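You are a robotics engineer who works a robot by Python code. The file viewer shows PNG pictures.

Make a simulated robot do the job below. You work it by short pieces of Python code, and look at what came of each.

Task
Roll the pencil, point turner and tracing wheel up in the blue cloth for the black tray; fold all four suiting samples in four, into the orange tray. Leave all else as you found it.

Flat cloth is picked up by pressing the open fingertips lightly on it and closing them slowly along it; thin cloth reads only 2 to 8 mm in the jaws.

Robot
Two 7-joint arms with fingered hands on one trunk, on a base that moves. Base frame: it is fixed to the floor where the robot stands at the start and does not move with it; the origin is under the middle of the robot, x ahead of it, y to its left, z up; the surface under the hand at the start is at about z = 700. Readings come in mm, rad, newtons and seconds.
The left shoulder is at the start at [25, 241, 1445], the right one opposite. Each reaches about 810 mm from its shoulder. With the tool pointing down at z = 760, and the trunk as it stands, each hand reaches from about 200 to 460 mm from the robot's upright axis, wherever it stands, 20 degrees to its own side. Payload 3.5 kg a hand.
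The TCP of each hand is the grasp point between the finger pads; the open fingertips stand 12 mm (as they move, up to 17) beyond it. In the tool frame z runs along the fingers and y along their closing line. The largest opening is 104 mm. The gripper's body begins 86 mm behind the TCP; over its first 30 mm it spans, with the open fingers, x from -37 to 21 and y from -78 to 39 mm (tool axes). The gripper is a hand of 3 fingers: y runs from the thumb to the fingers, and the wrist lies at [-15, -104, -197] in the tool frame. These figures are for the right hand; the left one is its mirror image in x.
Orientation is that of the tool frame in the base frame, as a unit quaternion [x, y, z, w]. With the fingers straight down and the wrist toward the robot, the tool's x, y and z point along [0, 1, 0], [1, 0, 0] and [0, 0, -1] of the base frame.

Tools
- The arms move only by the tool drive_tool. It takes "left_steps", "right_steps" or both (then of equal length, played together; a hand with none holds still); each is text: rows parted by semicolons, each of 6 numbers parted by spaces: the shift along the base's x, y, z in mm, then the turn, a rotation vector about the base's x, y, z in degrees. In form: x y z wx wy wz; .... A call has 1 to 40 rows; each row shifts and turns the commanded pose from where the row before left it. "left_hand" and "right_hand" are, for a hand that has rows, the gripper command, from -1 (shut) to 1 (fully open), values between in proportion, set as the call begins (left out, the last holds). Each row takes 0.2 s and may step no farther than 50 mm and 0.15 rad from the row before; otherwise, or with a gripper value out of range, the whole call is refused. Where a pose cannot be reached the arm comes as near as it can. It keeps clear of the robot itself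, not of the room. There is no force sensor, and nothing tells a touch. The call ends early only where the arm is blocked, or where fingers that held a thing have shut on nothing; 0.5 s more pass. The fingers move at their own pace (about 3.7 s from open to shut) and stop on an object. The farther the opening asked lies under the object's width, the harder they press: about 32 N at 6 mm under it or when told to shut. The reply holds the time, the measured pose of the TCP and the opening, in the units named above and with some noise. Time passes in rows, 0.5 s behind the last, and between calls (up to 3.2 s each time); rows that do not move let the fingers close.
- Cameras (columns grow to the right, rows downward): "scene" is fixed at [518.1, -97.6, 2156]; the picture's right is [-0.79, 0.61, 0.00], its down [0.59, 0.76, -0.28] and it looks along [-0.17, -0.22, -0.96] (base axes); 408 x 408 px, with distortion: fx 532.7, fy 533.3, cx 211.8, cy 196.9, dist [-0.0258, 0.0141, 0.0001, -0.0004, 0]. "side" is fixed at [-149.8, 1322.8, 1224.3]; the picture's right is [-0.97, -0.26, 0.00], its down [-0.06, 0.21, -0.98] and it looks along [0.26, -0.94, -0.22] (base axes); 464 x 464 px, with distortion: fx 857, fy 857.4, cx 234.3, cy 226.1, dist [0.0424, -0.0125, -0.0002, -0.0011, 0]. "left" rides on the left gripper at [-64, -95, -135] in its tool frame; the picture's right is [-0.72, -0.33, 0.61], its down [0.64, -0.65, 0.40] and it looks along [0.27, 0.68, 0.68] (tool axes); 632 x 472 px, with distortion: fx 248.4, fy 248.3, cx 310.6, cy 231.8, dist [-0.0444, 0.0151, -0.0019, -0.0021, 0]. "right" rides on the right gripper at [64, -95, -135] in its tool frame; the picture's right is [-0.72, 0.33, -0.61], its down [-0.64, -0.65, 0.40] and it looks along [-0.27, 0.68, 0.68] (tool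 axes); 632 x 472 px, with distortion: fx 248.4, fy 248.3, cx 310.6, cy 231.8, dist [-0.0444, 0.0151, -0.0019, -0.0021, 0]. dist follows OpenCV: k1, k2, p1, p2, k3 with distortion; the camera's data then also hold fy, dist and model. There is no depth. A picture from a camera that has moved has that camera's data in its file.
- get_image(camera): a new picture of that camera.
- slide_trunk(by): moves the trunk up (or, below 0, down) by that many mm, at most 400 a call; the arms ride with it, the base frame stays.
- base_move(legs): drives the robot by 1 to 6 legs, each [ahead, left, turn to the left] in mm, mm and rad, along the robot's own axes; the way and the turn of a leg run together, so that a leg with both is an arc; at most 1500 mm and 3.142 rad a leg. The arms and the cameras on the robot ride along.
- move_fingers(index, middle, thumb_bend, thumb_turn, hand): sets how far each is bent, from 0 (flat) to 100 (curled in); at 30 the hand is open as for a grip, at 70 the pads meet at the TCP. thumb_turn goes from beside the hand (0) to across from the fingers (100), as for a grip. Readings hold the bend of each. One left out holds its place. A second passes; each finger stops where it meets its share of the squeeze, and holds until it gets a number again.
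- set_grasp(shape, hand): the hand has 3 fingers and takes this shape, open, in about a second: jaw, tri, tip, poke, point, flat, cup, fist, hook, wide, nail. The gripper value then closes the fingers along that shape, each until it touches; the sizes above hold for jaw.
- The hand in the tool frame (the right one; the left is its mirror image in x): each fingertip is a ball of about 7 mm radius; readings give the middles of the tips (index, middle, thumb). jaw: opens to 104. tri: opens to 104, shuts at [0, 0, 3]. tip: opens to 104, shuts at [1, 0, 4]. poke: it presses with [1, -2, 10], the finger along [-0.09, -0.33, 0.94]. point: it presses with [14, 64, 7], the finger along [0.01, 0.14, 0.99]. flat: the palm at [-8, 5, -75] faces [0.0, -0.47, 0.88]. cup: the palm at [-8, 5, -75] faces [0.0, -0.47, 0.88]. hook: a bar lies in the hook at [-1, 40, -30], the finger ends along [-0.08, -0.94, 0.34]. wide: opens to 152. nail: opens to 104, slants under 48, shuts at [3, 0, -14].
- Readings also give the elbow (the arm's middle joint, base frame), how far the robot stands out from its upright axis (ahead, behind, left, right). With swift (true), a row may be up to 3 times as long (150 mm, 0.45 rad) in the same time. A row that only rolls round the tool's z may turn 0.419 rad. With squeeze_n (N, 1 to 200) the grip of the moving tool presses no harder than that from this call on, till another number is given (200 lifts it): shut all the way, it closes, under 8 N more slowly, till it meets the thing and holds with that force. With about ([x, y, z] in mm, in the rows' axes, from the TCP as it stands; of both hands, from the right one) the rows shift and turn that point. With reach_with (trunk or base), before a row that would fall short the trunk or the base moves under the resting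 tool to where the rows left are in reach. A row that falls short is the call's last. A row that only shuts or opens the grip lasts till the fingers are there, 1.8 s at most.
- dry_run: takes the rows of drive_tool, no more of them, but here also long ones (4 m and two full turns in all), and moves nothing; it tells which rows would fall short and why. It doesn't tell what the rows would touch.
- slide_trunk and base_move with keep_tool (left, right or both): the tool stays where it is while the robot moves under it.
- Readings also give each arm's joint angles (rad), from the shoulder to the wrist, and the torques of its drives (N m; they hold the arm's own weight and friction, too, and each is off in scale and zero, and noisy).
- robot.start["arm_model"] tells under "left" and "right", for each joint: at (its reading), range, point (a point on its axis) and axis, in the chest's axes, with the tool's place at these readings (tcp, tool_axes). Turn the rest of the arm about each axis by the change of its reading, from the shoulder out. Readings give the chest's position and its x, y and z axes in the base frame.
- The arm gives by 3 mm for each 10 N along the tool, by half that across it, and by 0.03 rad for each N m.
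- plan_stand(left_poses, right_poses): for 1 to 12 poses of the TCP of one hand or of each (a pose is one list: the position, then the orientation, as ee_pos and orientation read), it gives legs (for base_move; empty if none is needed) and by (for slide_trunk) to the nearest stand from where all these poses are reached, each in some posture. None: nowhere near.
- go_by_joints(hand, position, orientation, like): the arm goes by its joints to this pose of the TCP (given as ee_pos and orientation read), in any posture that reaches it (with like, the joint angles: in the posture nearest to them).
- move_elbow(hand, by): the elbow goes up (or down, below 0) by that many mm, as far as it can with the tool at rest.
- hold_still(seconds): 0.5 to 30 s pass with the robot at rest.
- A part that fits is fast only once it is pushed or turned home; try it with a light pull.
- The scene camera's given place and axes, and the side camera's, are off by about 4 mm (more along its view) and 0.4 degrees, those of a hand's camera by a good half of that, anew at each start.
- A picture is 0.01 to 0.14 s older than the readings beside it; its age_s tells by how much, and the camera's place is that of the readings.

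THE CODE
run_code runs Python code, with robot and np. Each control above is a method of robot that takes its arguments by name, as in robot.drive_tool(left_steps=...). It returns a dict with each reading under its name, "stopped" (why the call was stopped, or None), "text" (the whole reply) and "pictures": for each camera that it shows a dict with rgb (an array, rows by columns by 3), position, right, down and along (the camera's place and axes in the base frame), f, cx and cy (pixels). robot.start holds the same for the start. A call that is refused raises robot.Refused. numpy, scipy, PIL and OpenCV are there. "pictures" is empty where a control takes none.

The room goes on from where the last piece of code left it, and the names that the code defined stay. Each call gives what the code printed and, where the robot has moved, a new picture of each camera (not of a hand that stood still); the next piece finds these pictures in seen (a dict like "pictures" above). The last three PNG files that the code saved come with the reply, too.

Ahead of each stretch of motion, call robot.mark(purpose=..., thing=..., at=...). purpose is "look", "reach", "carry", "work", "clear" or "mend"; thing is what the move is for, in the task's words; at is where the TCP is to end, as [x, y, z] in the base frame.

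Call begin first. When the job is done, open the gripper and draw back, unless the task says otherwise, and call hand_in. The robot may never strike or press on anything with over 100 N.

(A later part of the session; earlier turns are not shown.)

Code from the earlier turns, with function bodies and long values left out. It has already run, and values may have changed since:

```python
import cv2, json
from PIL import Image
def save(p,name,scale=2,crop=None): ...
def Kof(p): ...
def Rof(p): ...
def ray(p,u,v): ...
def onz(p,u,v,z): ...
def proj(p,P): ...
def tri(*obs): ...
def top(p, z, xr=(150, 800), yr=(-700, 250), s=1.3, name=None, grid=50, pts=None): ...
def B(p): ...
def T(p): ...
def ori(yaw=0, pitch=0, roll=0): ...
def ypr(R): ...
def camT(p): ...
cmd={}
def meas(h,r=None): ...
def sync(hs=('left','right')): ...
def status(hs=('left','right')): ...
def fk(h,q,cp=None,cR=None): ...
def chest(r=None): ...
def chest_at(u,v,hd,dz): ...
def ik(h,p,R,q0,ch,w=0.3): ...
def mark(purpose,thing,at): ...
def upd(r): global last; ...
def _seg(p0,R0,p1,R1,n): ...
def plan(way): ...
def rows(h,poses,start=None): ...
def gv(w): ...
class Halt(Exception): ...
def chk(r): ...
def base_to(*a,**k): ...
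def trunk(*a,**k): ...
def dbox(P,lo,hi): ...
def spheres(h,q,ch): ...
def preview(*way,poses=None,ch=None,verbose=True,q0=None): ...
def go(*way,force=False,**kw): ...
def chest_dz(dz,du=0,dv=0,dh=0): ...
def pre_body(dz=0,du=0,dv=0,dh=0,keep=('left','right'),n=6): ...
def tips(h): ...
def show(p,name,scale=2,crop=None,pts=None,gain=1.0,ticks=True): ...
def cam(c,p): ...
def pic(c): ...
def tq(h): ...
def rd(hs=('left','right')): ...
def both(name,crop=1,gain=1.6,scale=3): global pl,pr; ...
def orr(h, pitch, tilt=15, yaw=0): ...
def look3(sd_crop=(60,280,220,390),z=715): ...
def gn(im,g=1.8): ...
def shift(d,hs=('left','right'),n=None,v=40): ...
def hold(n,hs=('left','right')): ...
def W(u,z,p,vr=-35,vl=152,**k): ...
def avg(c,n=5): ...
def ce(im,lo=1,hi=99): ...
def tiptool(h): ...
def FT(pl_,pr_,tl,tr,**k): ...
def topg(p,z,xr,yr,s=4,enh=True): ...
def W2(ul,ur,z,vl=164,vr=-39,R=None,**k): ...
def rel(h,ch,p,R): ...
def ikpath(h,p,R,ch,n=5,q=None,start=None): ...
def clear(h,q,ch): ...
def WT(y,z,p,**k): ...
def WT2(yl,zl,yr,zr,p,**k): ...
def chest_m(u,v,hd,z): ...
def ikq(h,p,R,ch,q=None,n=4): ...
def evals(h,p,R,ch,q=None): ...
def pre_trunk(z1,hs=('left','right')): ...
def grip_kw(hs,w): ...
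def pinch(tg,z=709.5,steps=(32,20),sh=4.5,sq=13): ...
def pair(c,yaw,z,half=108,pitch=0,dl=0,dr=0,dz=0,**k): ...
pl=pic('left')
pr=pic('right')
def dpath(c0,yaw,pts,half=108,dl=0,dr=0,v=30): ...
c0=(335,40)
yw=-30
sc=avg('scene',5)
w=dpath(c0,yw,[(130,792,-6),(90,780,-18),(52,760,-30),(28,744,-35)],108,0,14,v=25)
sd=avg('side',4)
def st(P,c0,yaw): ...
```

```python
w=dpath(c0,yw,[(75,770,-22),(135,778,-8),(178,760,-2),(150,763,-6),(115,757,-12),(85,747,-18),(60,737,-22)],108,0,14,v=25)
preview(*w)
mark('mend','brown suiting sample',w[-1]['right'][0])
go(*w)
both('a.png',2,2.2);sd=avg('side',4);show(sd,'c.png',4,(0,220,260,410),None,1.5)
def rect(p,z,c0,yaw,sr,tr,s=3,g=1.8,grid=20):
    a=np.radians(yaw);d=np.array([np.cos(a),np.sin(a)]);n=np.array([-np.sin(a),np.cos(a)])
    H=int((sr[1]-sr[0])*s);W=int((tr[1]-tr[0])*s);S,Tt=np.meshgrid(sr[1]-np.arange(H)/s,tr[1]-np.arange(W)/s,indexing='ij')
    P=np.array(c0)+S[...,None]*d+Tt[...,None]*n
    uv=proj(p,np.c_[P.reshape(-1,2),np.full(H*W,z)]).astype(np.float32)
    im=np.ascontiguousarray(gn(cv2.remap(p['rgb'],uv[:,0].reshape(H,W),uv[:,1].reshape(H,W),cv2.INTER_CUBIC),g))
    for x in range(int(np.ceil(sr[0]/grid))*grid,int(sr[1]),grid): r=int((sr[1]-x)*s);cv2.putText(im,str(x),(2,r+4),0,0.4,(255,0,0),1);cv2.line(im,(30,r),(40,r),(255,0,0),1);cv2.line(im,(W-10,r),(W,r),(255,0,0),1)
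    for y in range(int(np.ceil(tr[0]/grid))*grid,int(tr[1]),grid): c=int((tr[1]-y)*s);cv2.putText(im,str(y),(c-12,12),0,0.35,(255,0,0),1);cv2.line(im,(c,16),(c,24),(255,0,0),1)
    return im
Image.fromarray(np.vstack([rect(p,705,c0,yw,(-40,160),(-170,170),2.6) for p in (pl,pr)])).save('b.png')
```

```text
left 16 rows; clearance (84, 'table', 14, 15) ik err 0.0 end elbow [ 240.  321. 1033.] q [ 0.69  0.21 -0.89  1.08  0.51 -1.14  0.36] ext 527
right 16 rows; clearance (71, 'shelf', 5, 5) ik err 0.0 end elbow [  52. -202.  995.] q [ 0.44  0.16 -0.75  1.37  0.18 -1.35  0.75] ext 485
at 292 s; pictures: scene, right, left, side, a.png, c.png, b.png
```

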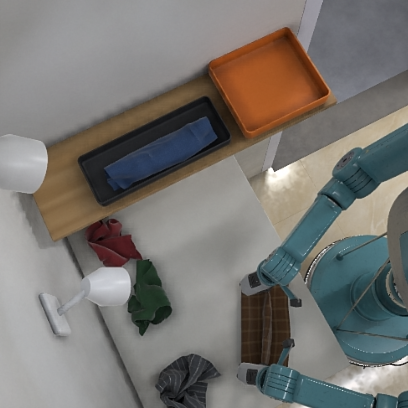

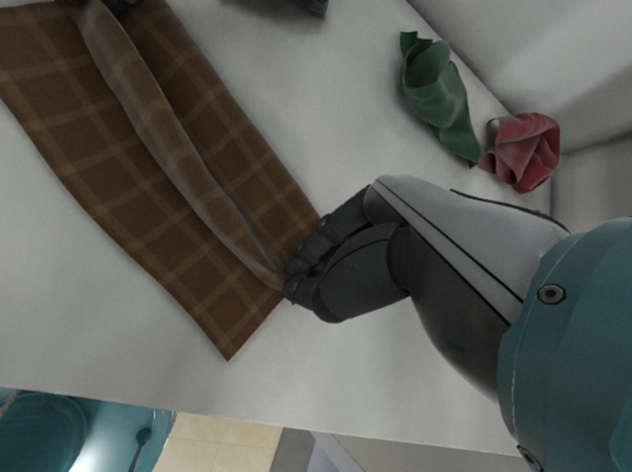

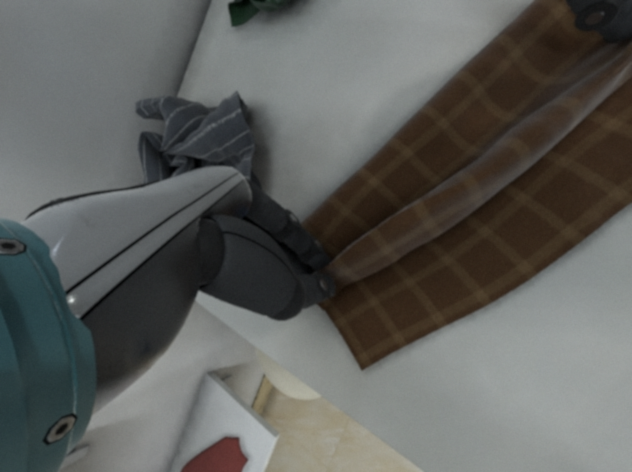

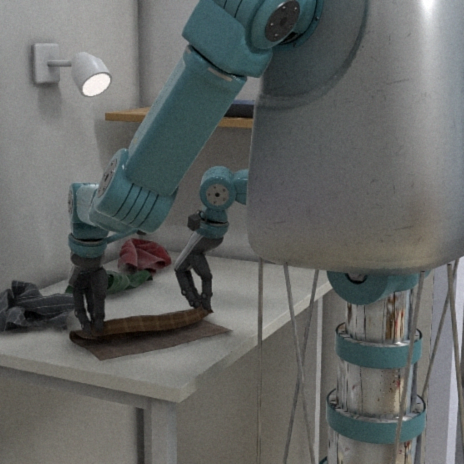

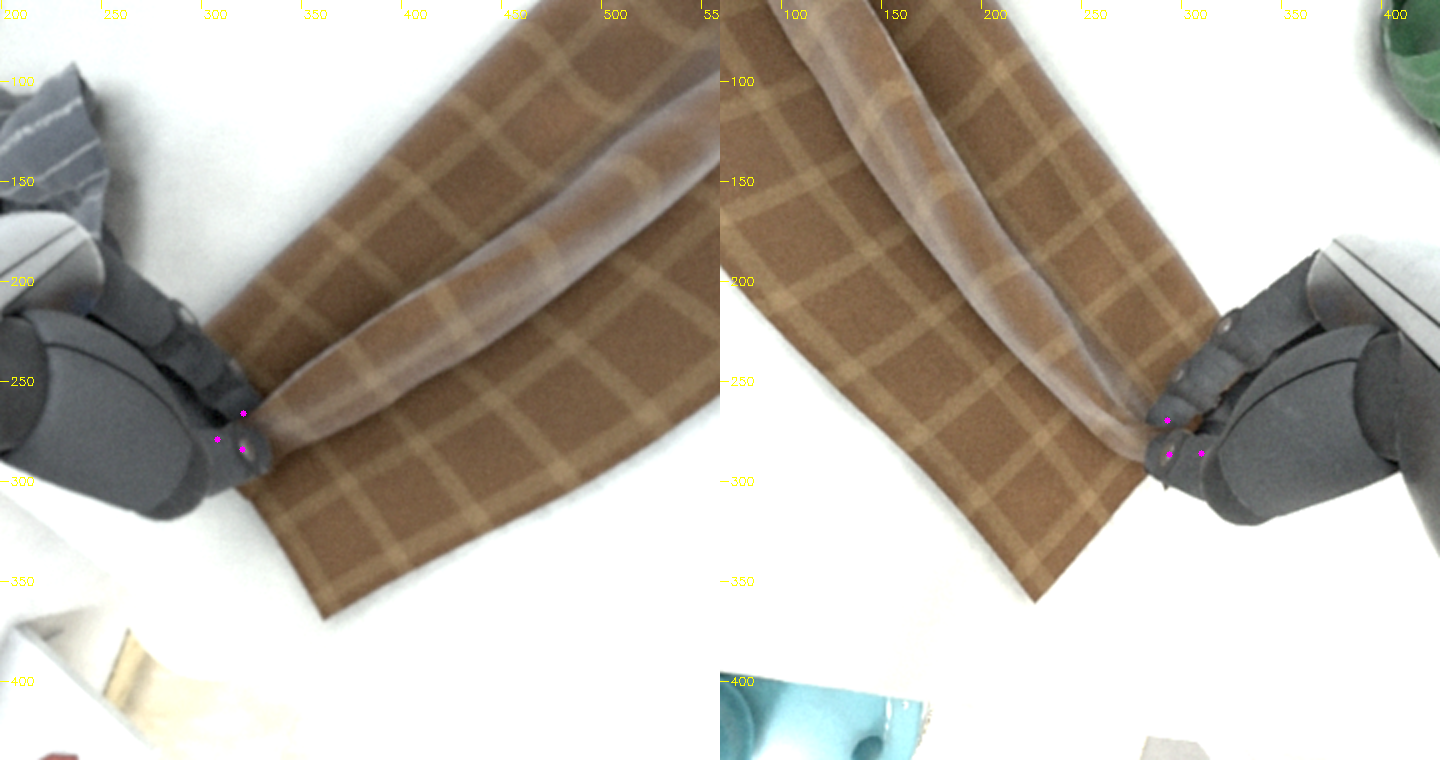

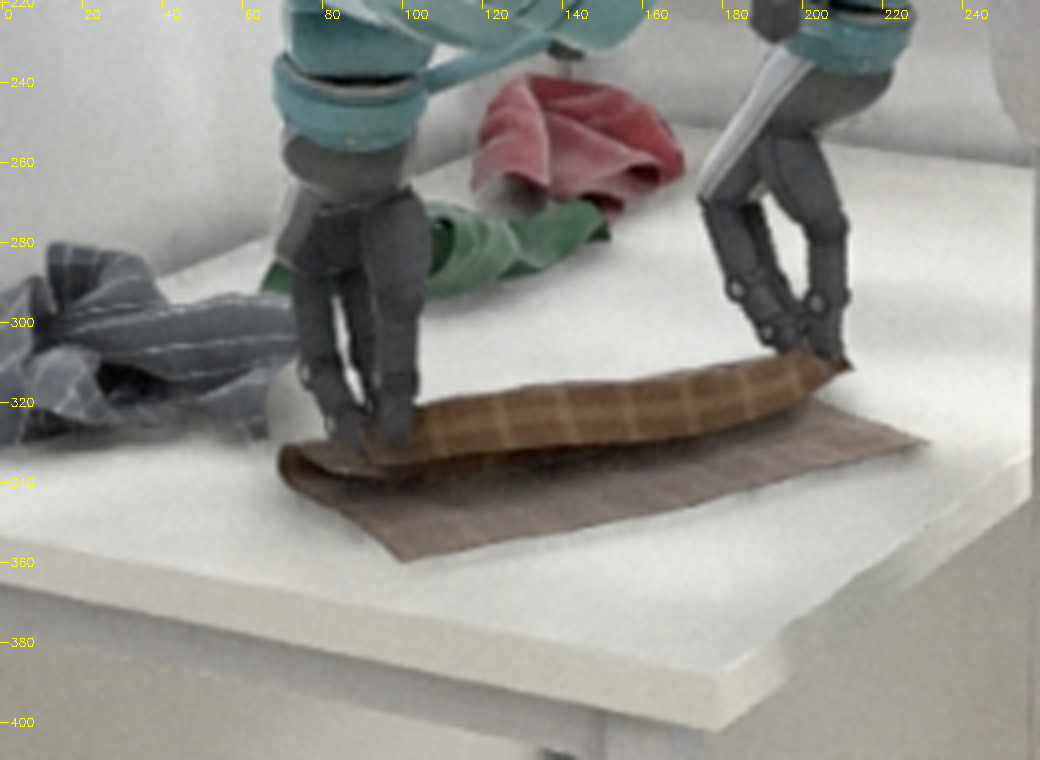

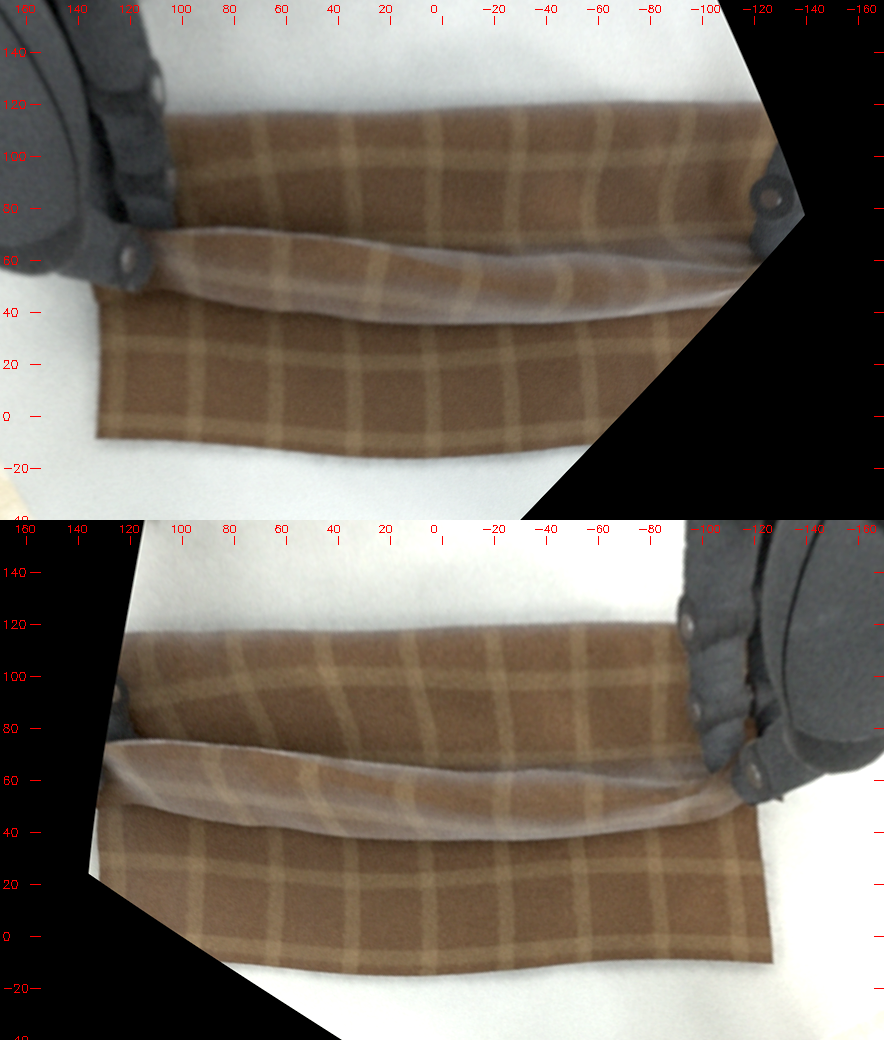

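```python
go(*dpath(c0,yw,[(46,729,-26),(38,724,-28)],108,0,14,v=10))
mark('clear','brown suiting sample',cmd['right'][0])
go(*dpath(c0,yw,[(32,726,-26),(26,727,-24)],108,0,14,v=3),L=20,R=20)
both('a.png',2,2.2);sd=avg('side',4);show(sd,'c.png',4,(0,220,260,410),None,1.5)
Image.fromarray(np.vstack([rect(p,705,c0,yw,(-40,160),(-170,170),2.6) for p in (pl,pr)])).save('b.png')
```

```text
at 294 s; pictures: scene, right, left, side, a.png, c.png, b.png
```

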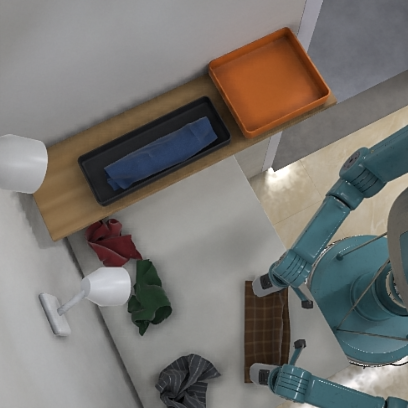

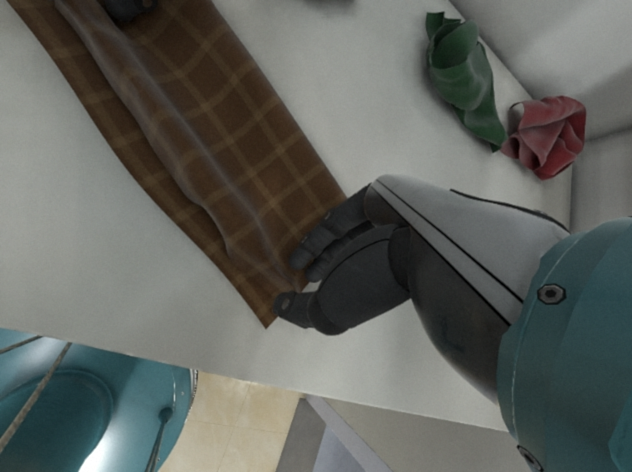

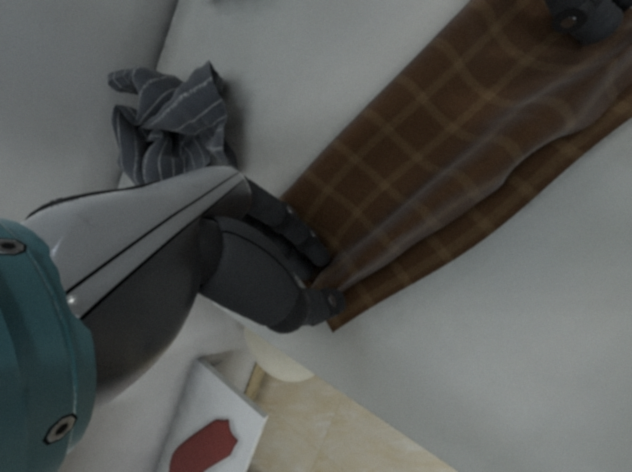

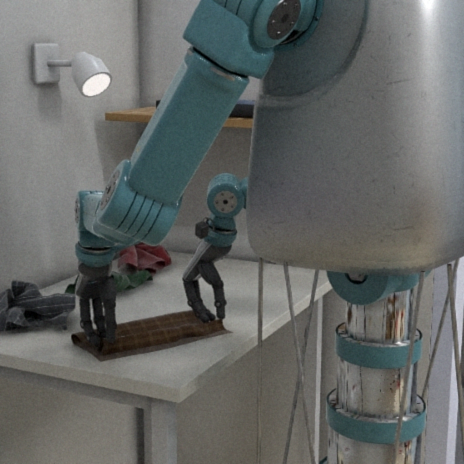

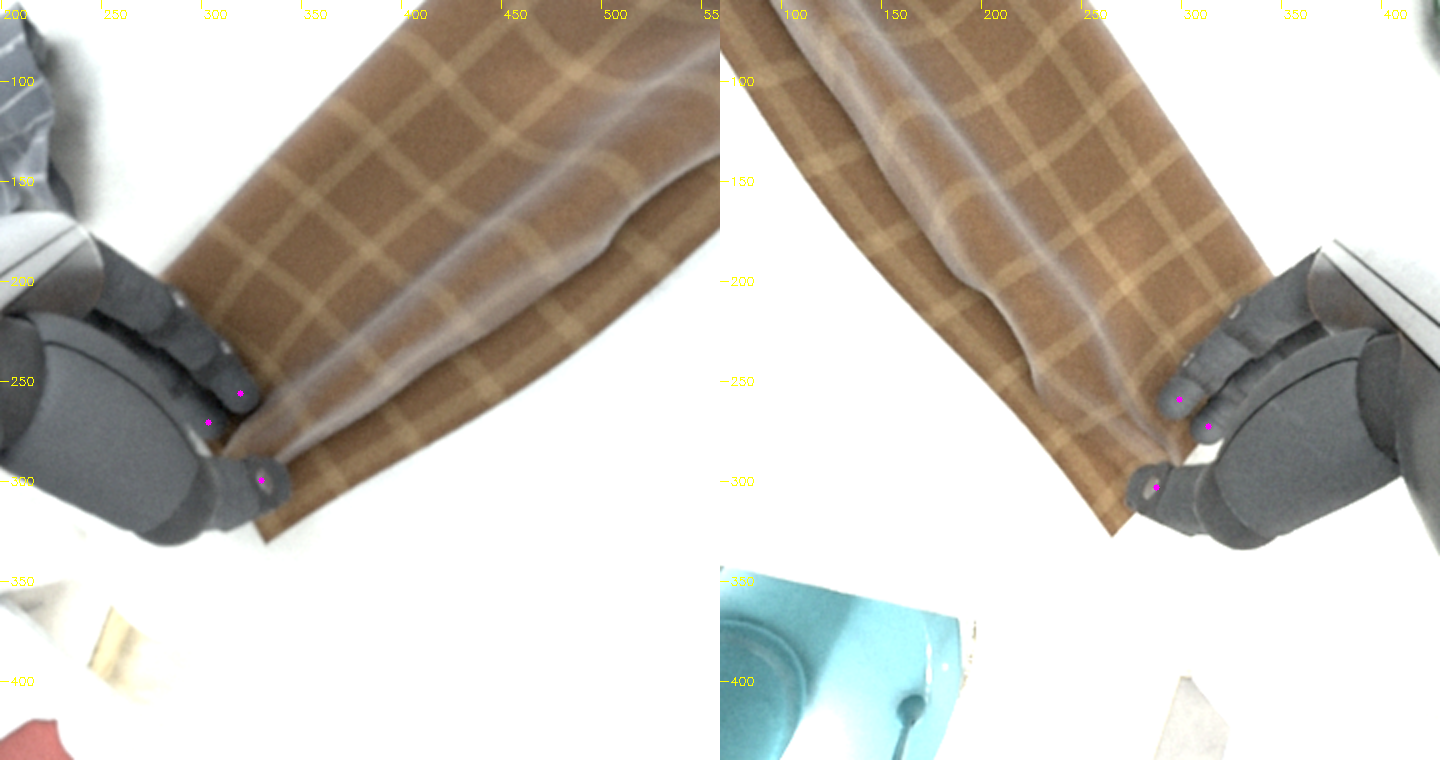

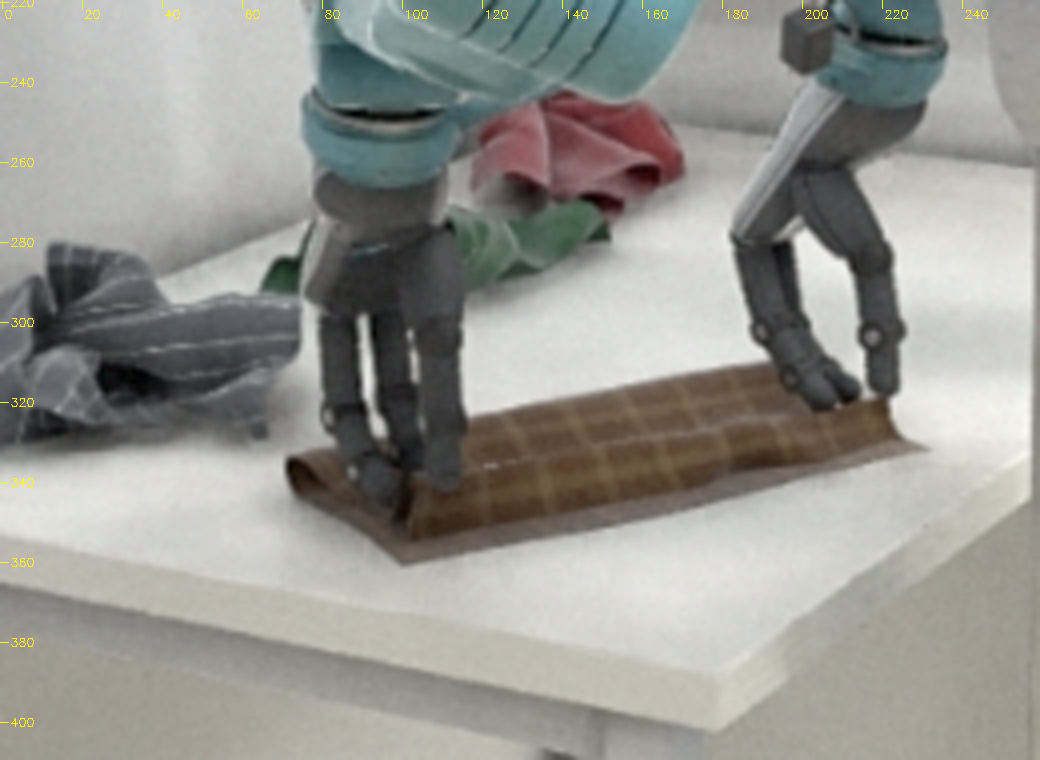

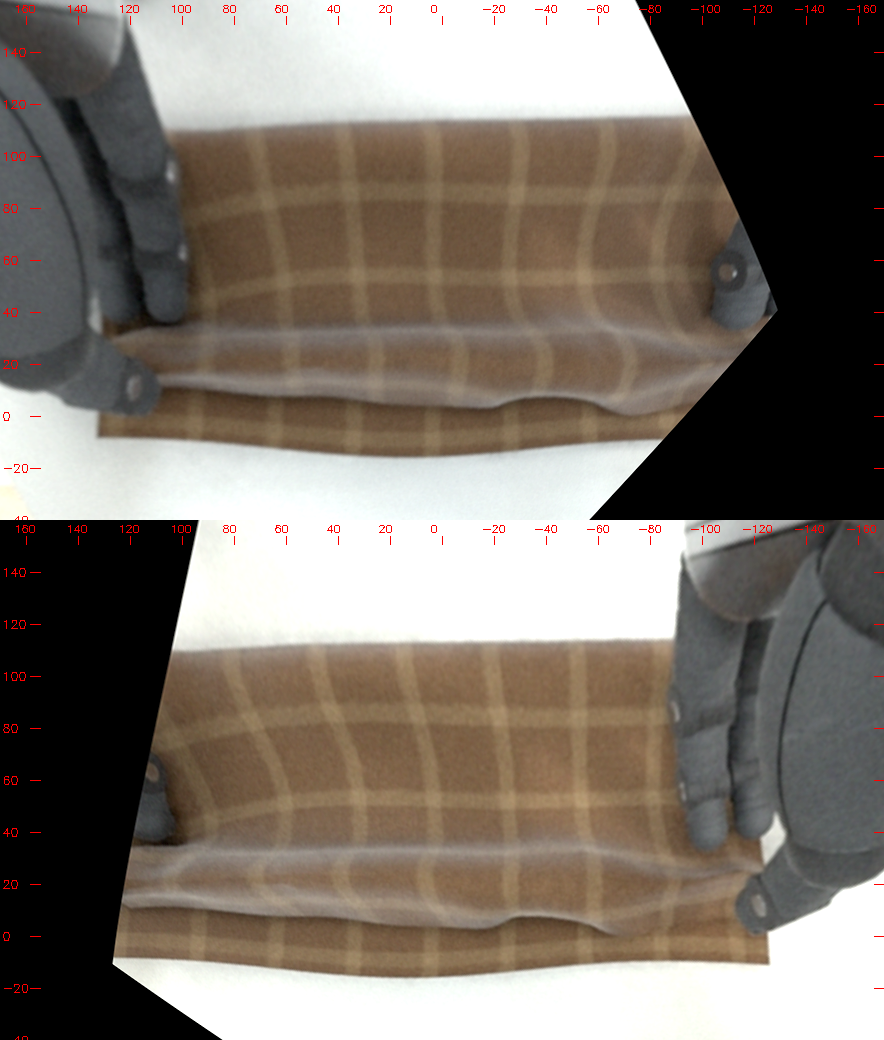

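```python
go(*dpath(c0,yw,[(46,738,10)],108,0,8,v=25),L=44,R=44)
print(st(tips('left')[2],c0,yw),tips('left')[2][2].round(),st(tips('right')[2],c0,yw))
both('a.png',2,2.2);sd=avg('side',4);show(sd,'c.png',6,(50,290,250,380),None,1.8)
Image.fromarray(np.vstack([rect(p,705,c0,yw,(-40,160),(-170,170),2.6) for p in (pl,pr)])).save('b.png')
```

```text
[ 18.3 107.7] 731.0 [  16.1 -111.7]
at 296 s; pictures: scene, right, left, side, a.png, c.png, b.png
```

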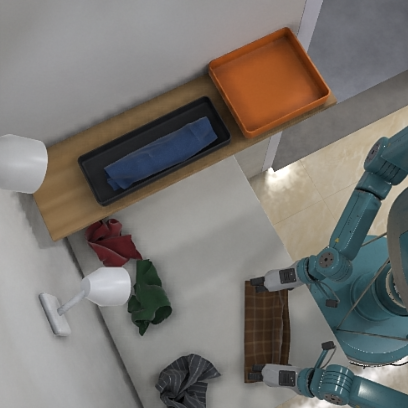

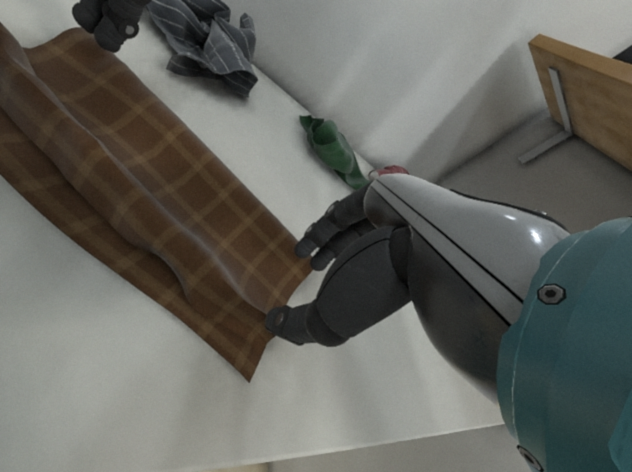

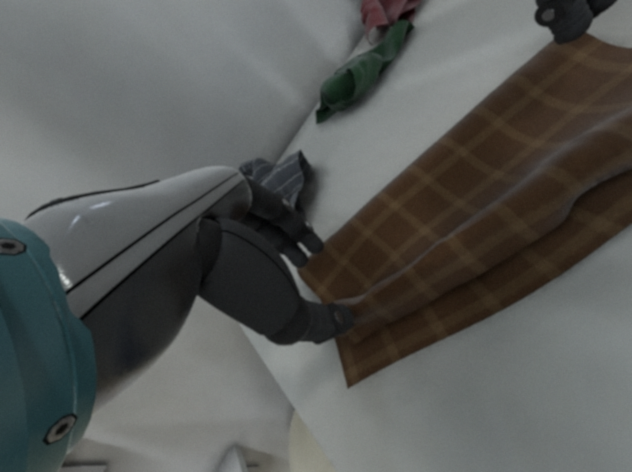

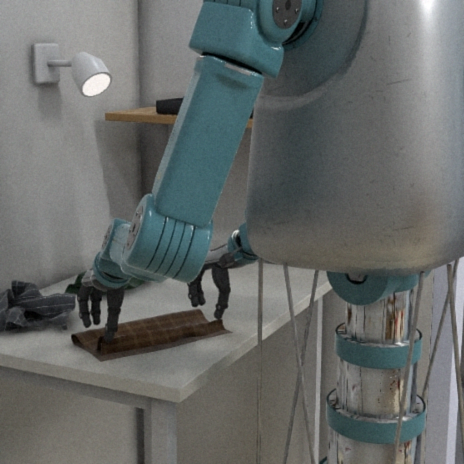

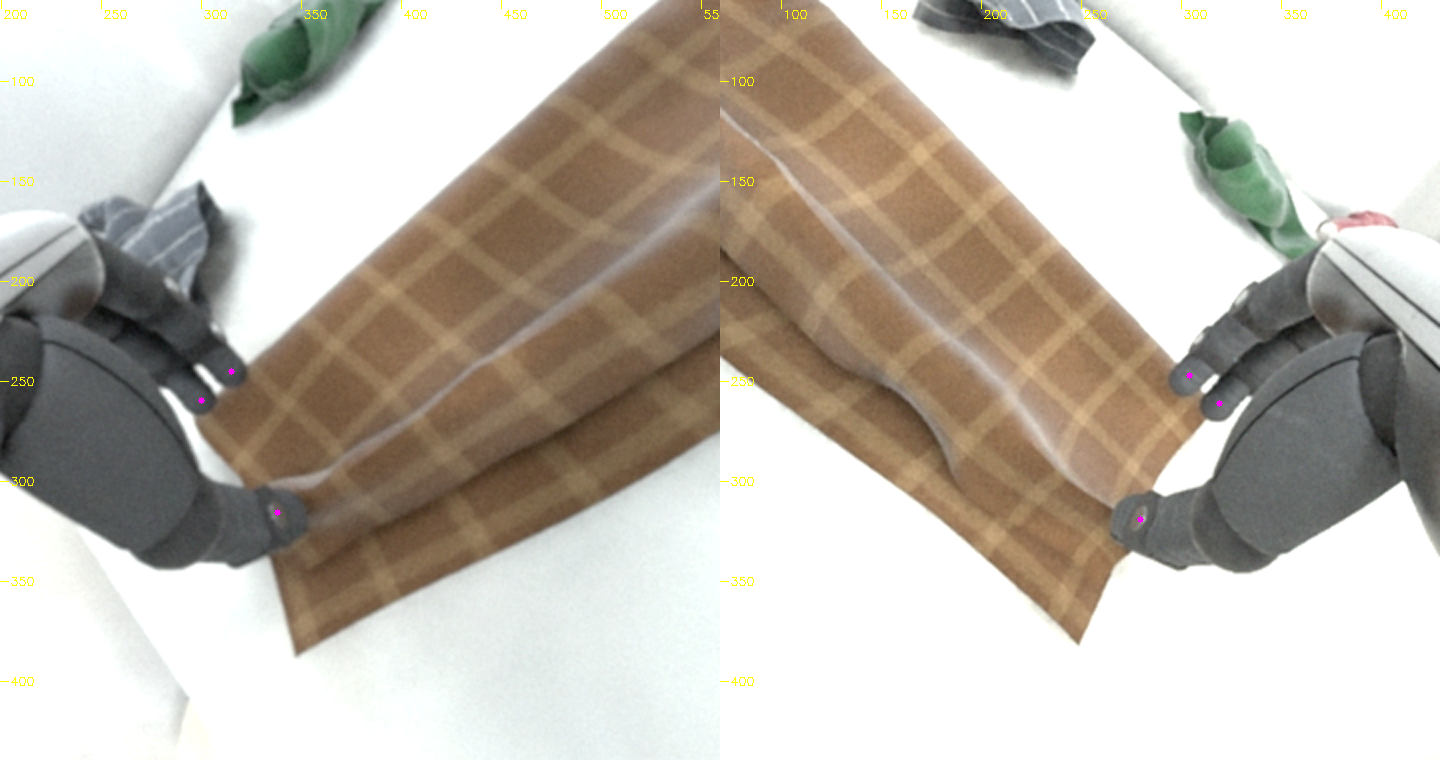

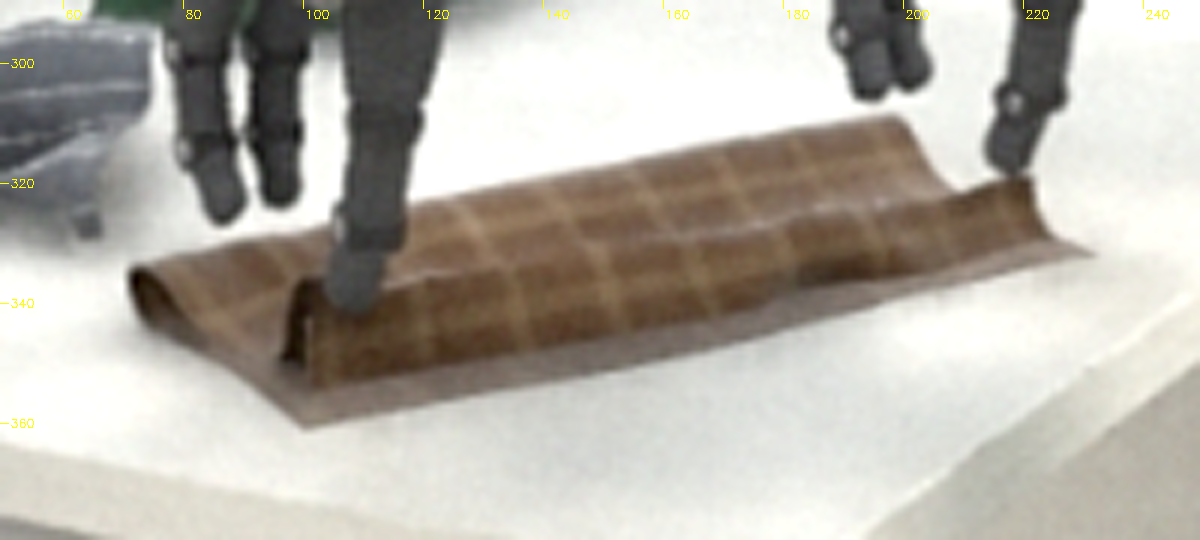

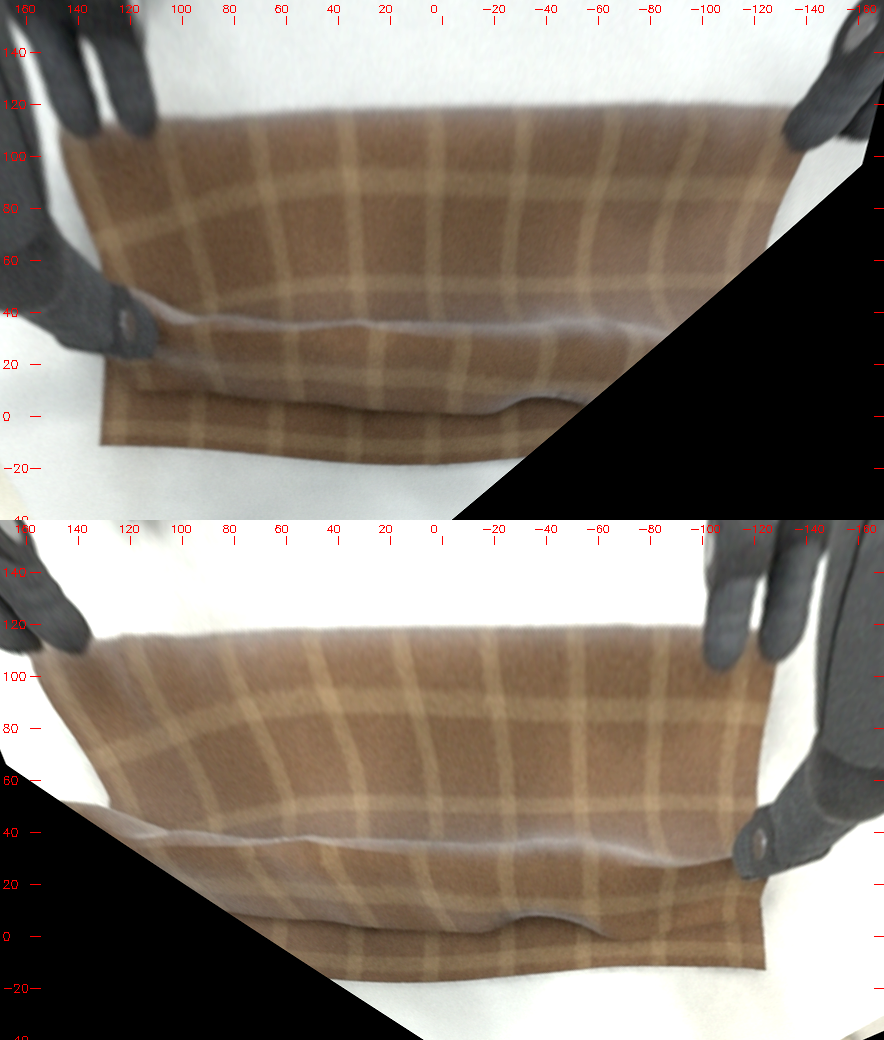

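```python
mark('work','brown suiting sample',cmd['right'][0]-[15,-8,20])
go(*dpath(c0,yw,[(48,726,10),(48,716.5,10)],104,0,8,v=6))
sd=avg('side',4);a=show(sd,None,6,(50,290,250,380),None,1.8)
go(*dpath(c0,yw,[(26,716.5,10)],106,0,8,v=5))
both('a.png',2,2.2);sd=avg('side',4);Image.fromarray(np.vstack([a,show(sd,None,6,(50,290,250,380),None,1.8)])).save('c.png')
Image.fromarray(np.vstack([rect(p,705,c0,yw,(-60,140),(-170,170),2.6) for p in (pl,pr)])).save('b.png')
```

```text
at 299 s; pictures: scene, right, left, side, a.png, c.png, b.png
```

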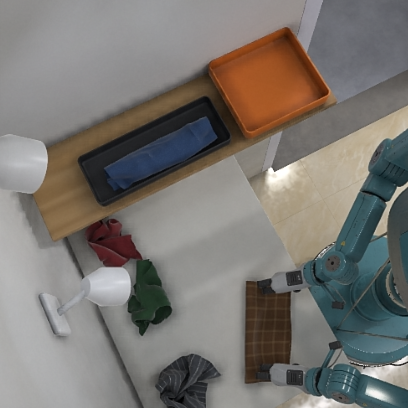

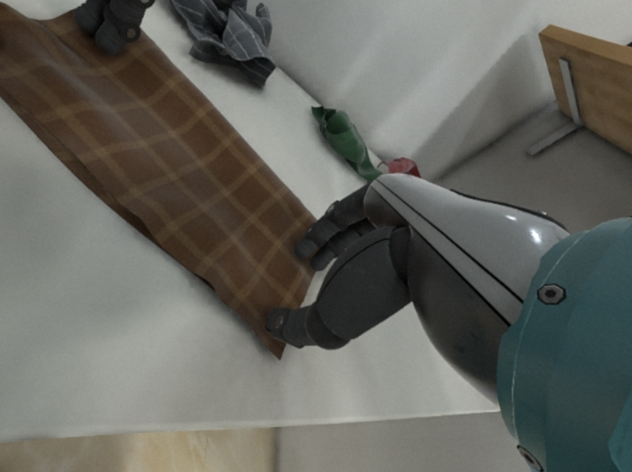

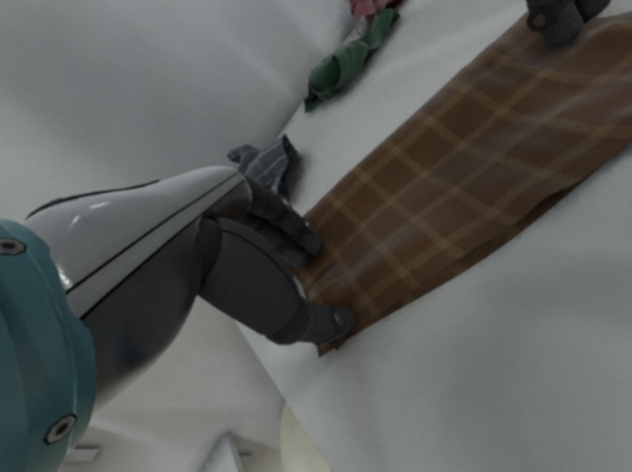

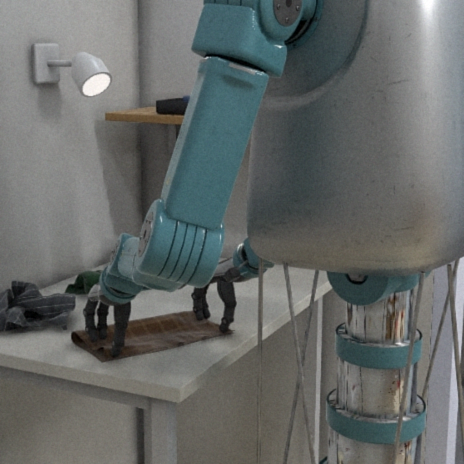

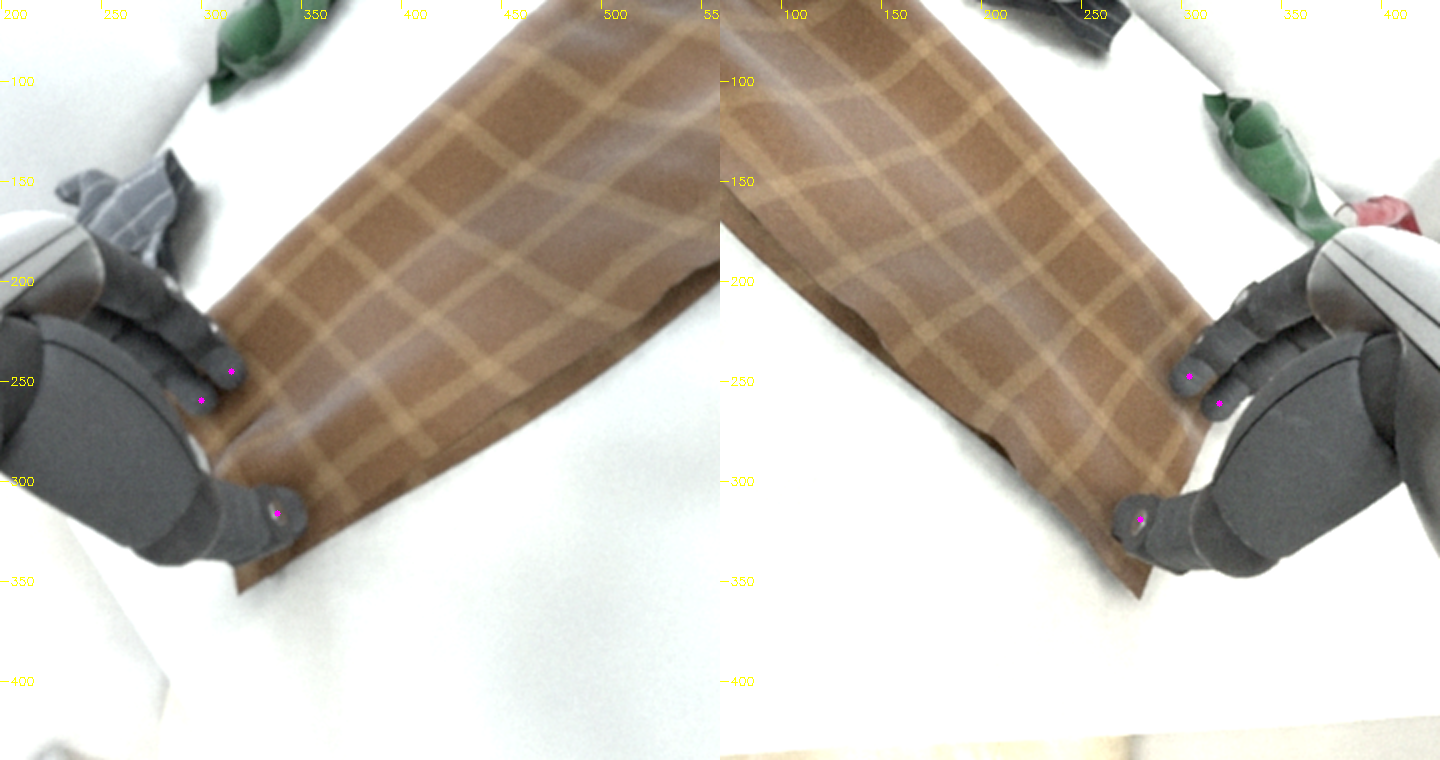

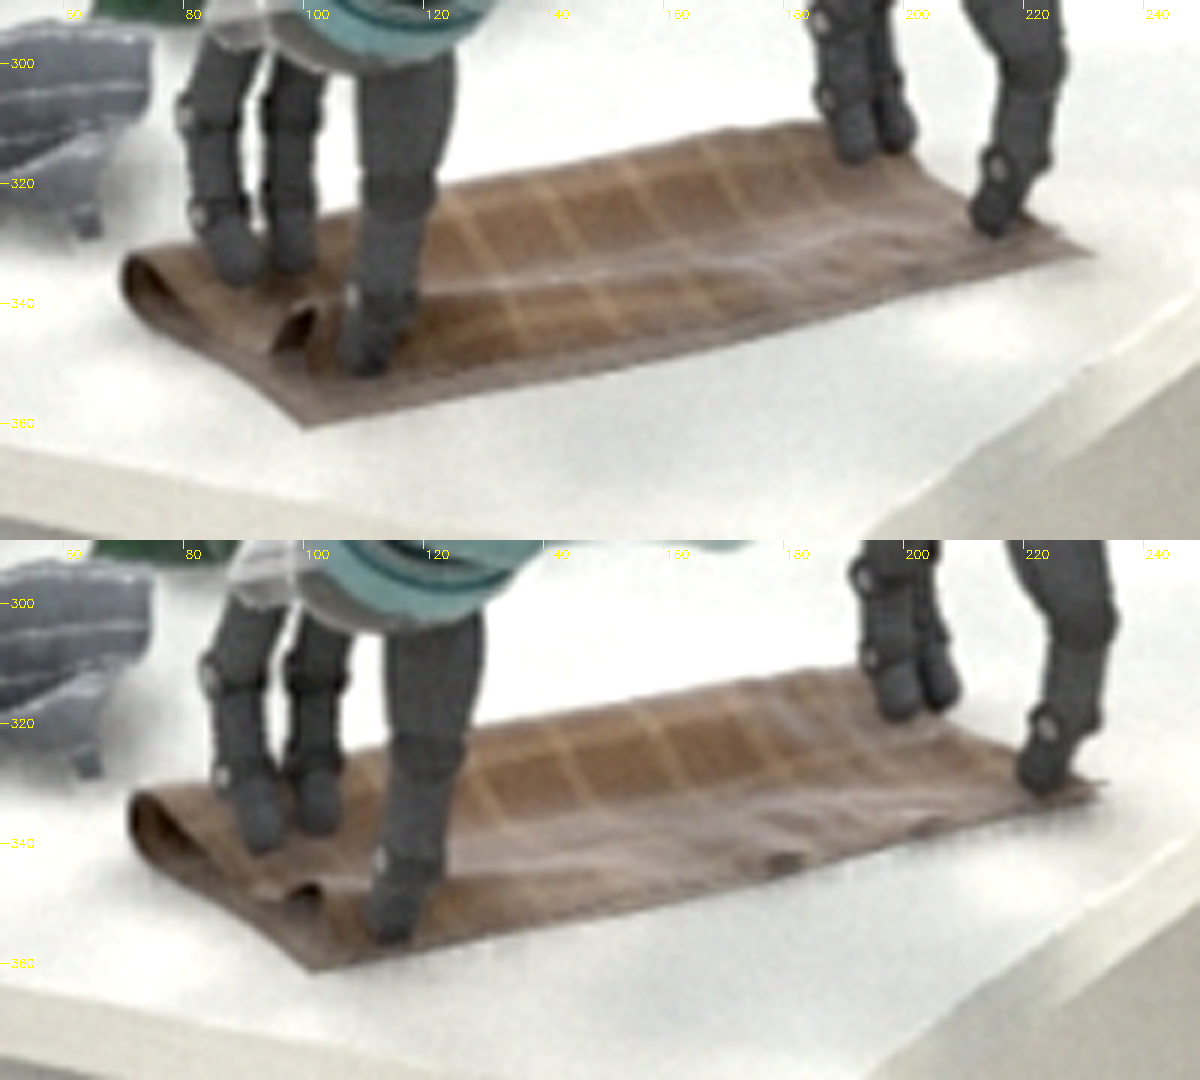

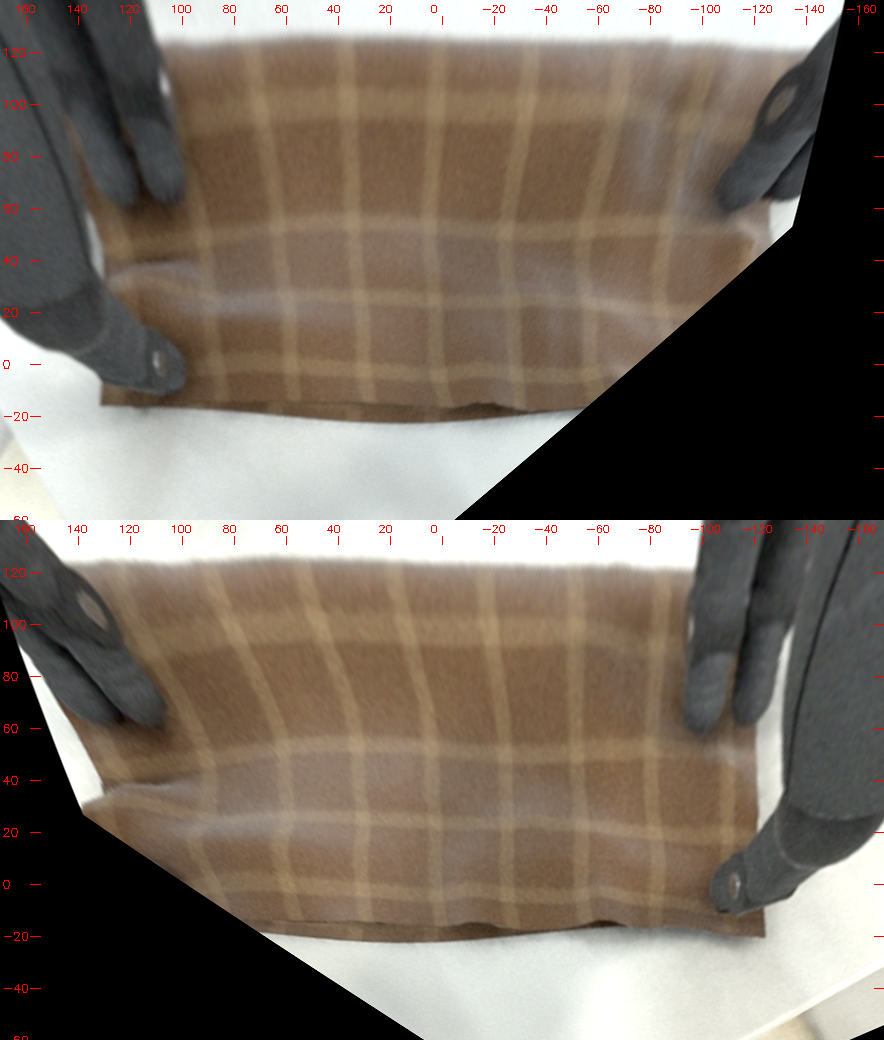

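```python
def tipw(c0,yaw,s,t,zb,pitch=-14,tilt=10,y=29.5,**k):
    # lower (middle) fingertips at (s,+-t), their underside at zb
    a=np.radians(yaw);d=np.array([np.cos(a),np.sin(a)]);n=np.array([-np.sin(a),np.cos(a)]);o={}
    for h,sg in(('left',1),('right',-1)):
        R=orr(h,pitch,tilt,yaw);P=np.r_[np.array(c0)+d*s+n*t*sg,zb+7];o[h]=(P-R.apply([11.2*sg,y,4.5]),R)
    return dict(o,**k)
w=[tipw(c0,yw,62,108,728,0,3,v=20),tipw(c0,yw,103,78,735,v=25),tipw(c0,yw,106,76,712,v=14),tipw(c0,yw,106,76,701.5,v=6)]
preview(*w)
mark('work','brown suiting sample',w[-1]['right'][0])
go(*w)
both('a.png',2,2.2);sd=avg('side',4);show(sd,'c.png',6,(50,290,250,380),None,1.8)
```

```text
left 9 rows; clearance (72, 'table', 14, 8) ik err 0.0 end elbow [ 233.  320. 1028.] q [ 0.67  0.21 -0.95  1.04  0.59 -0.88  0.44] ext 532
right 9 rows; clearance (72, 'table', 14, 8) ik err 0.0 end elbow [  45. -177.  987.] q [ 0.39  0.08 -0.72  1.29 -0.   -1.13  1.09] ext 498
at 301 s; pictures: scene, right, left, side, a.png, c.png
```

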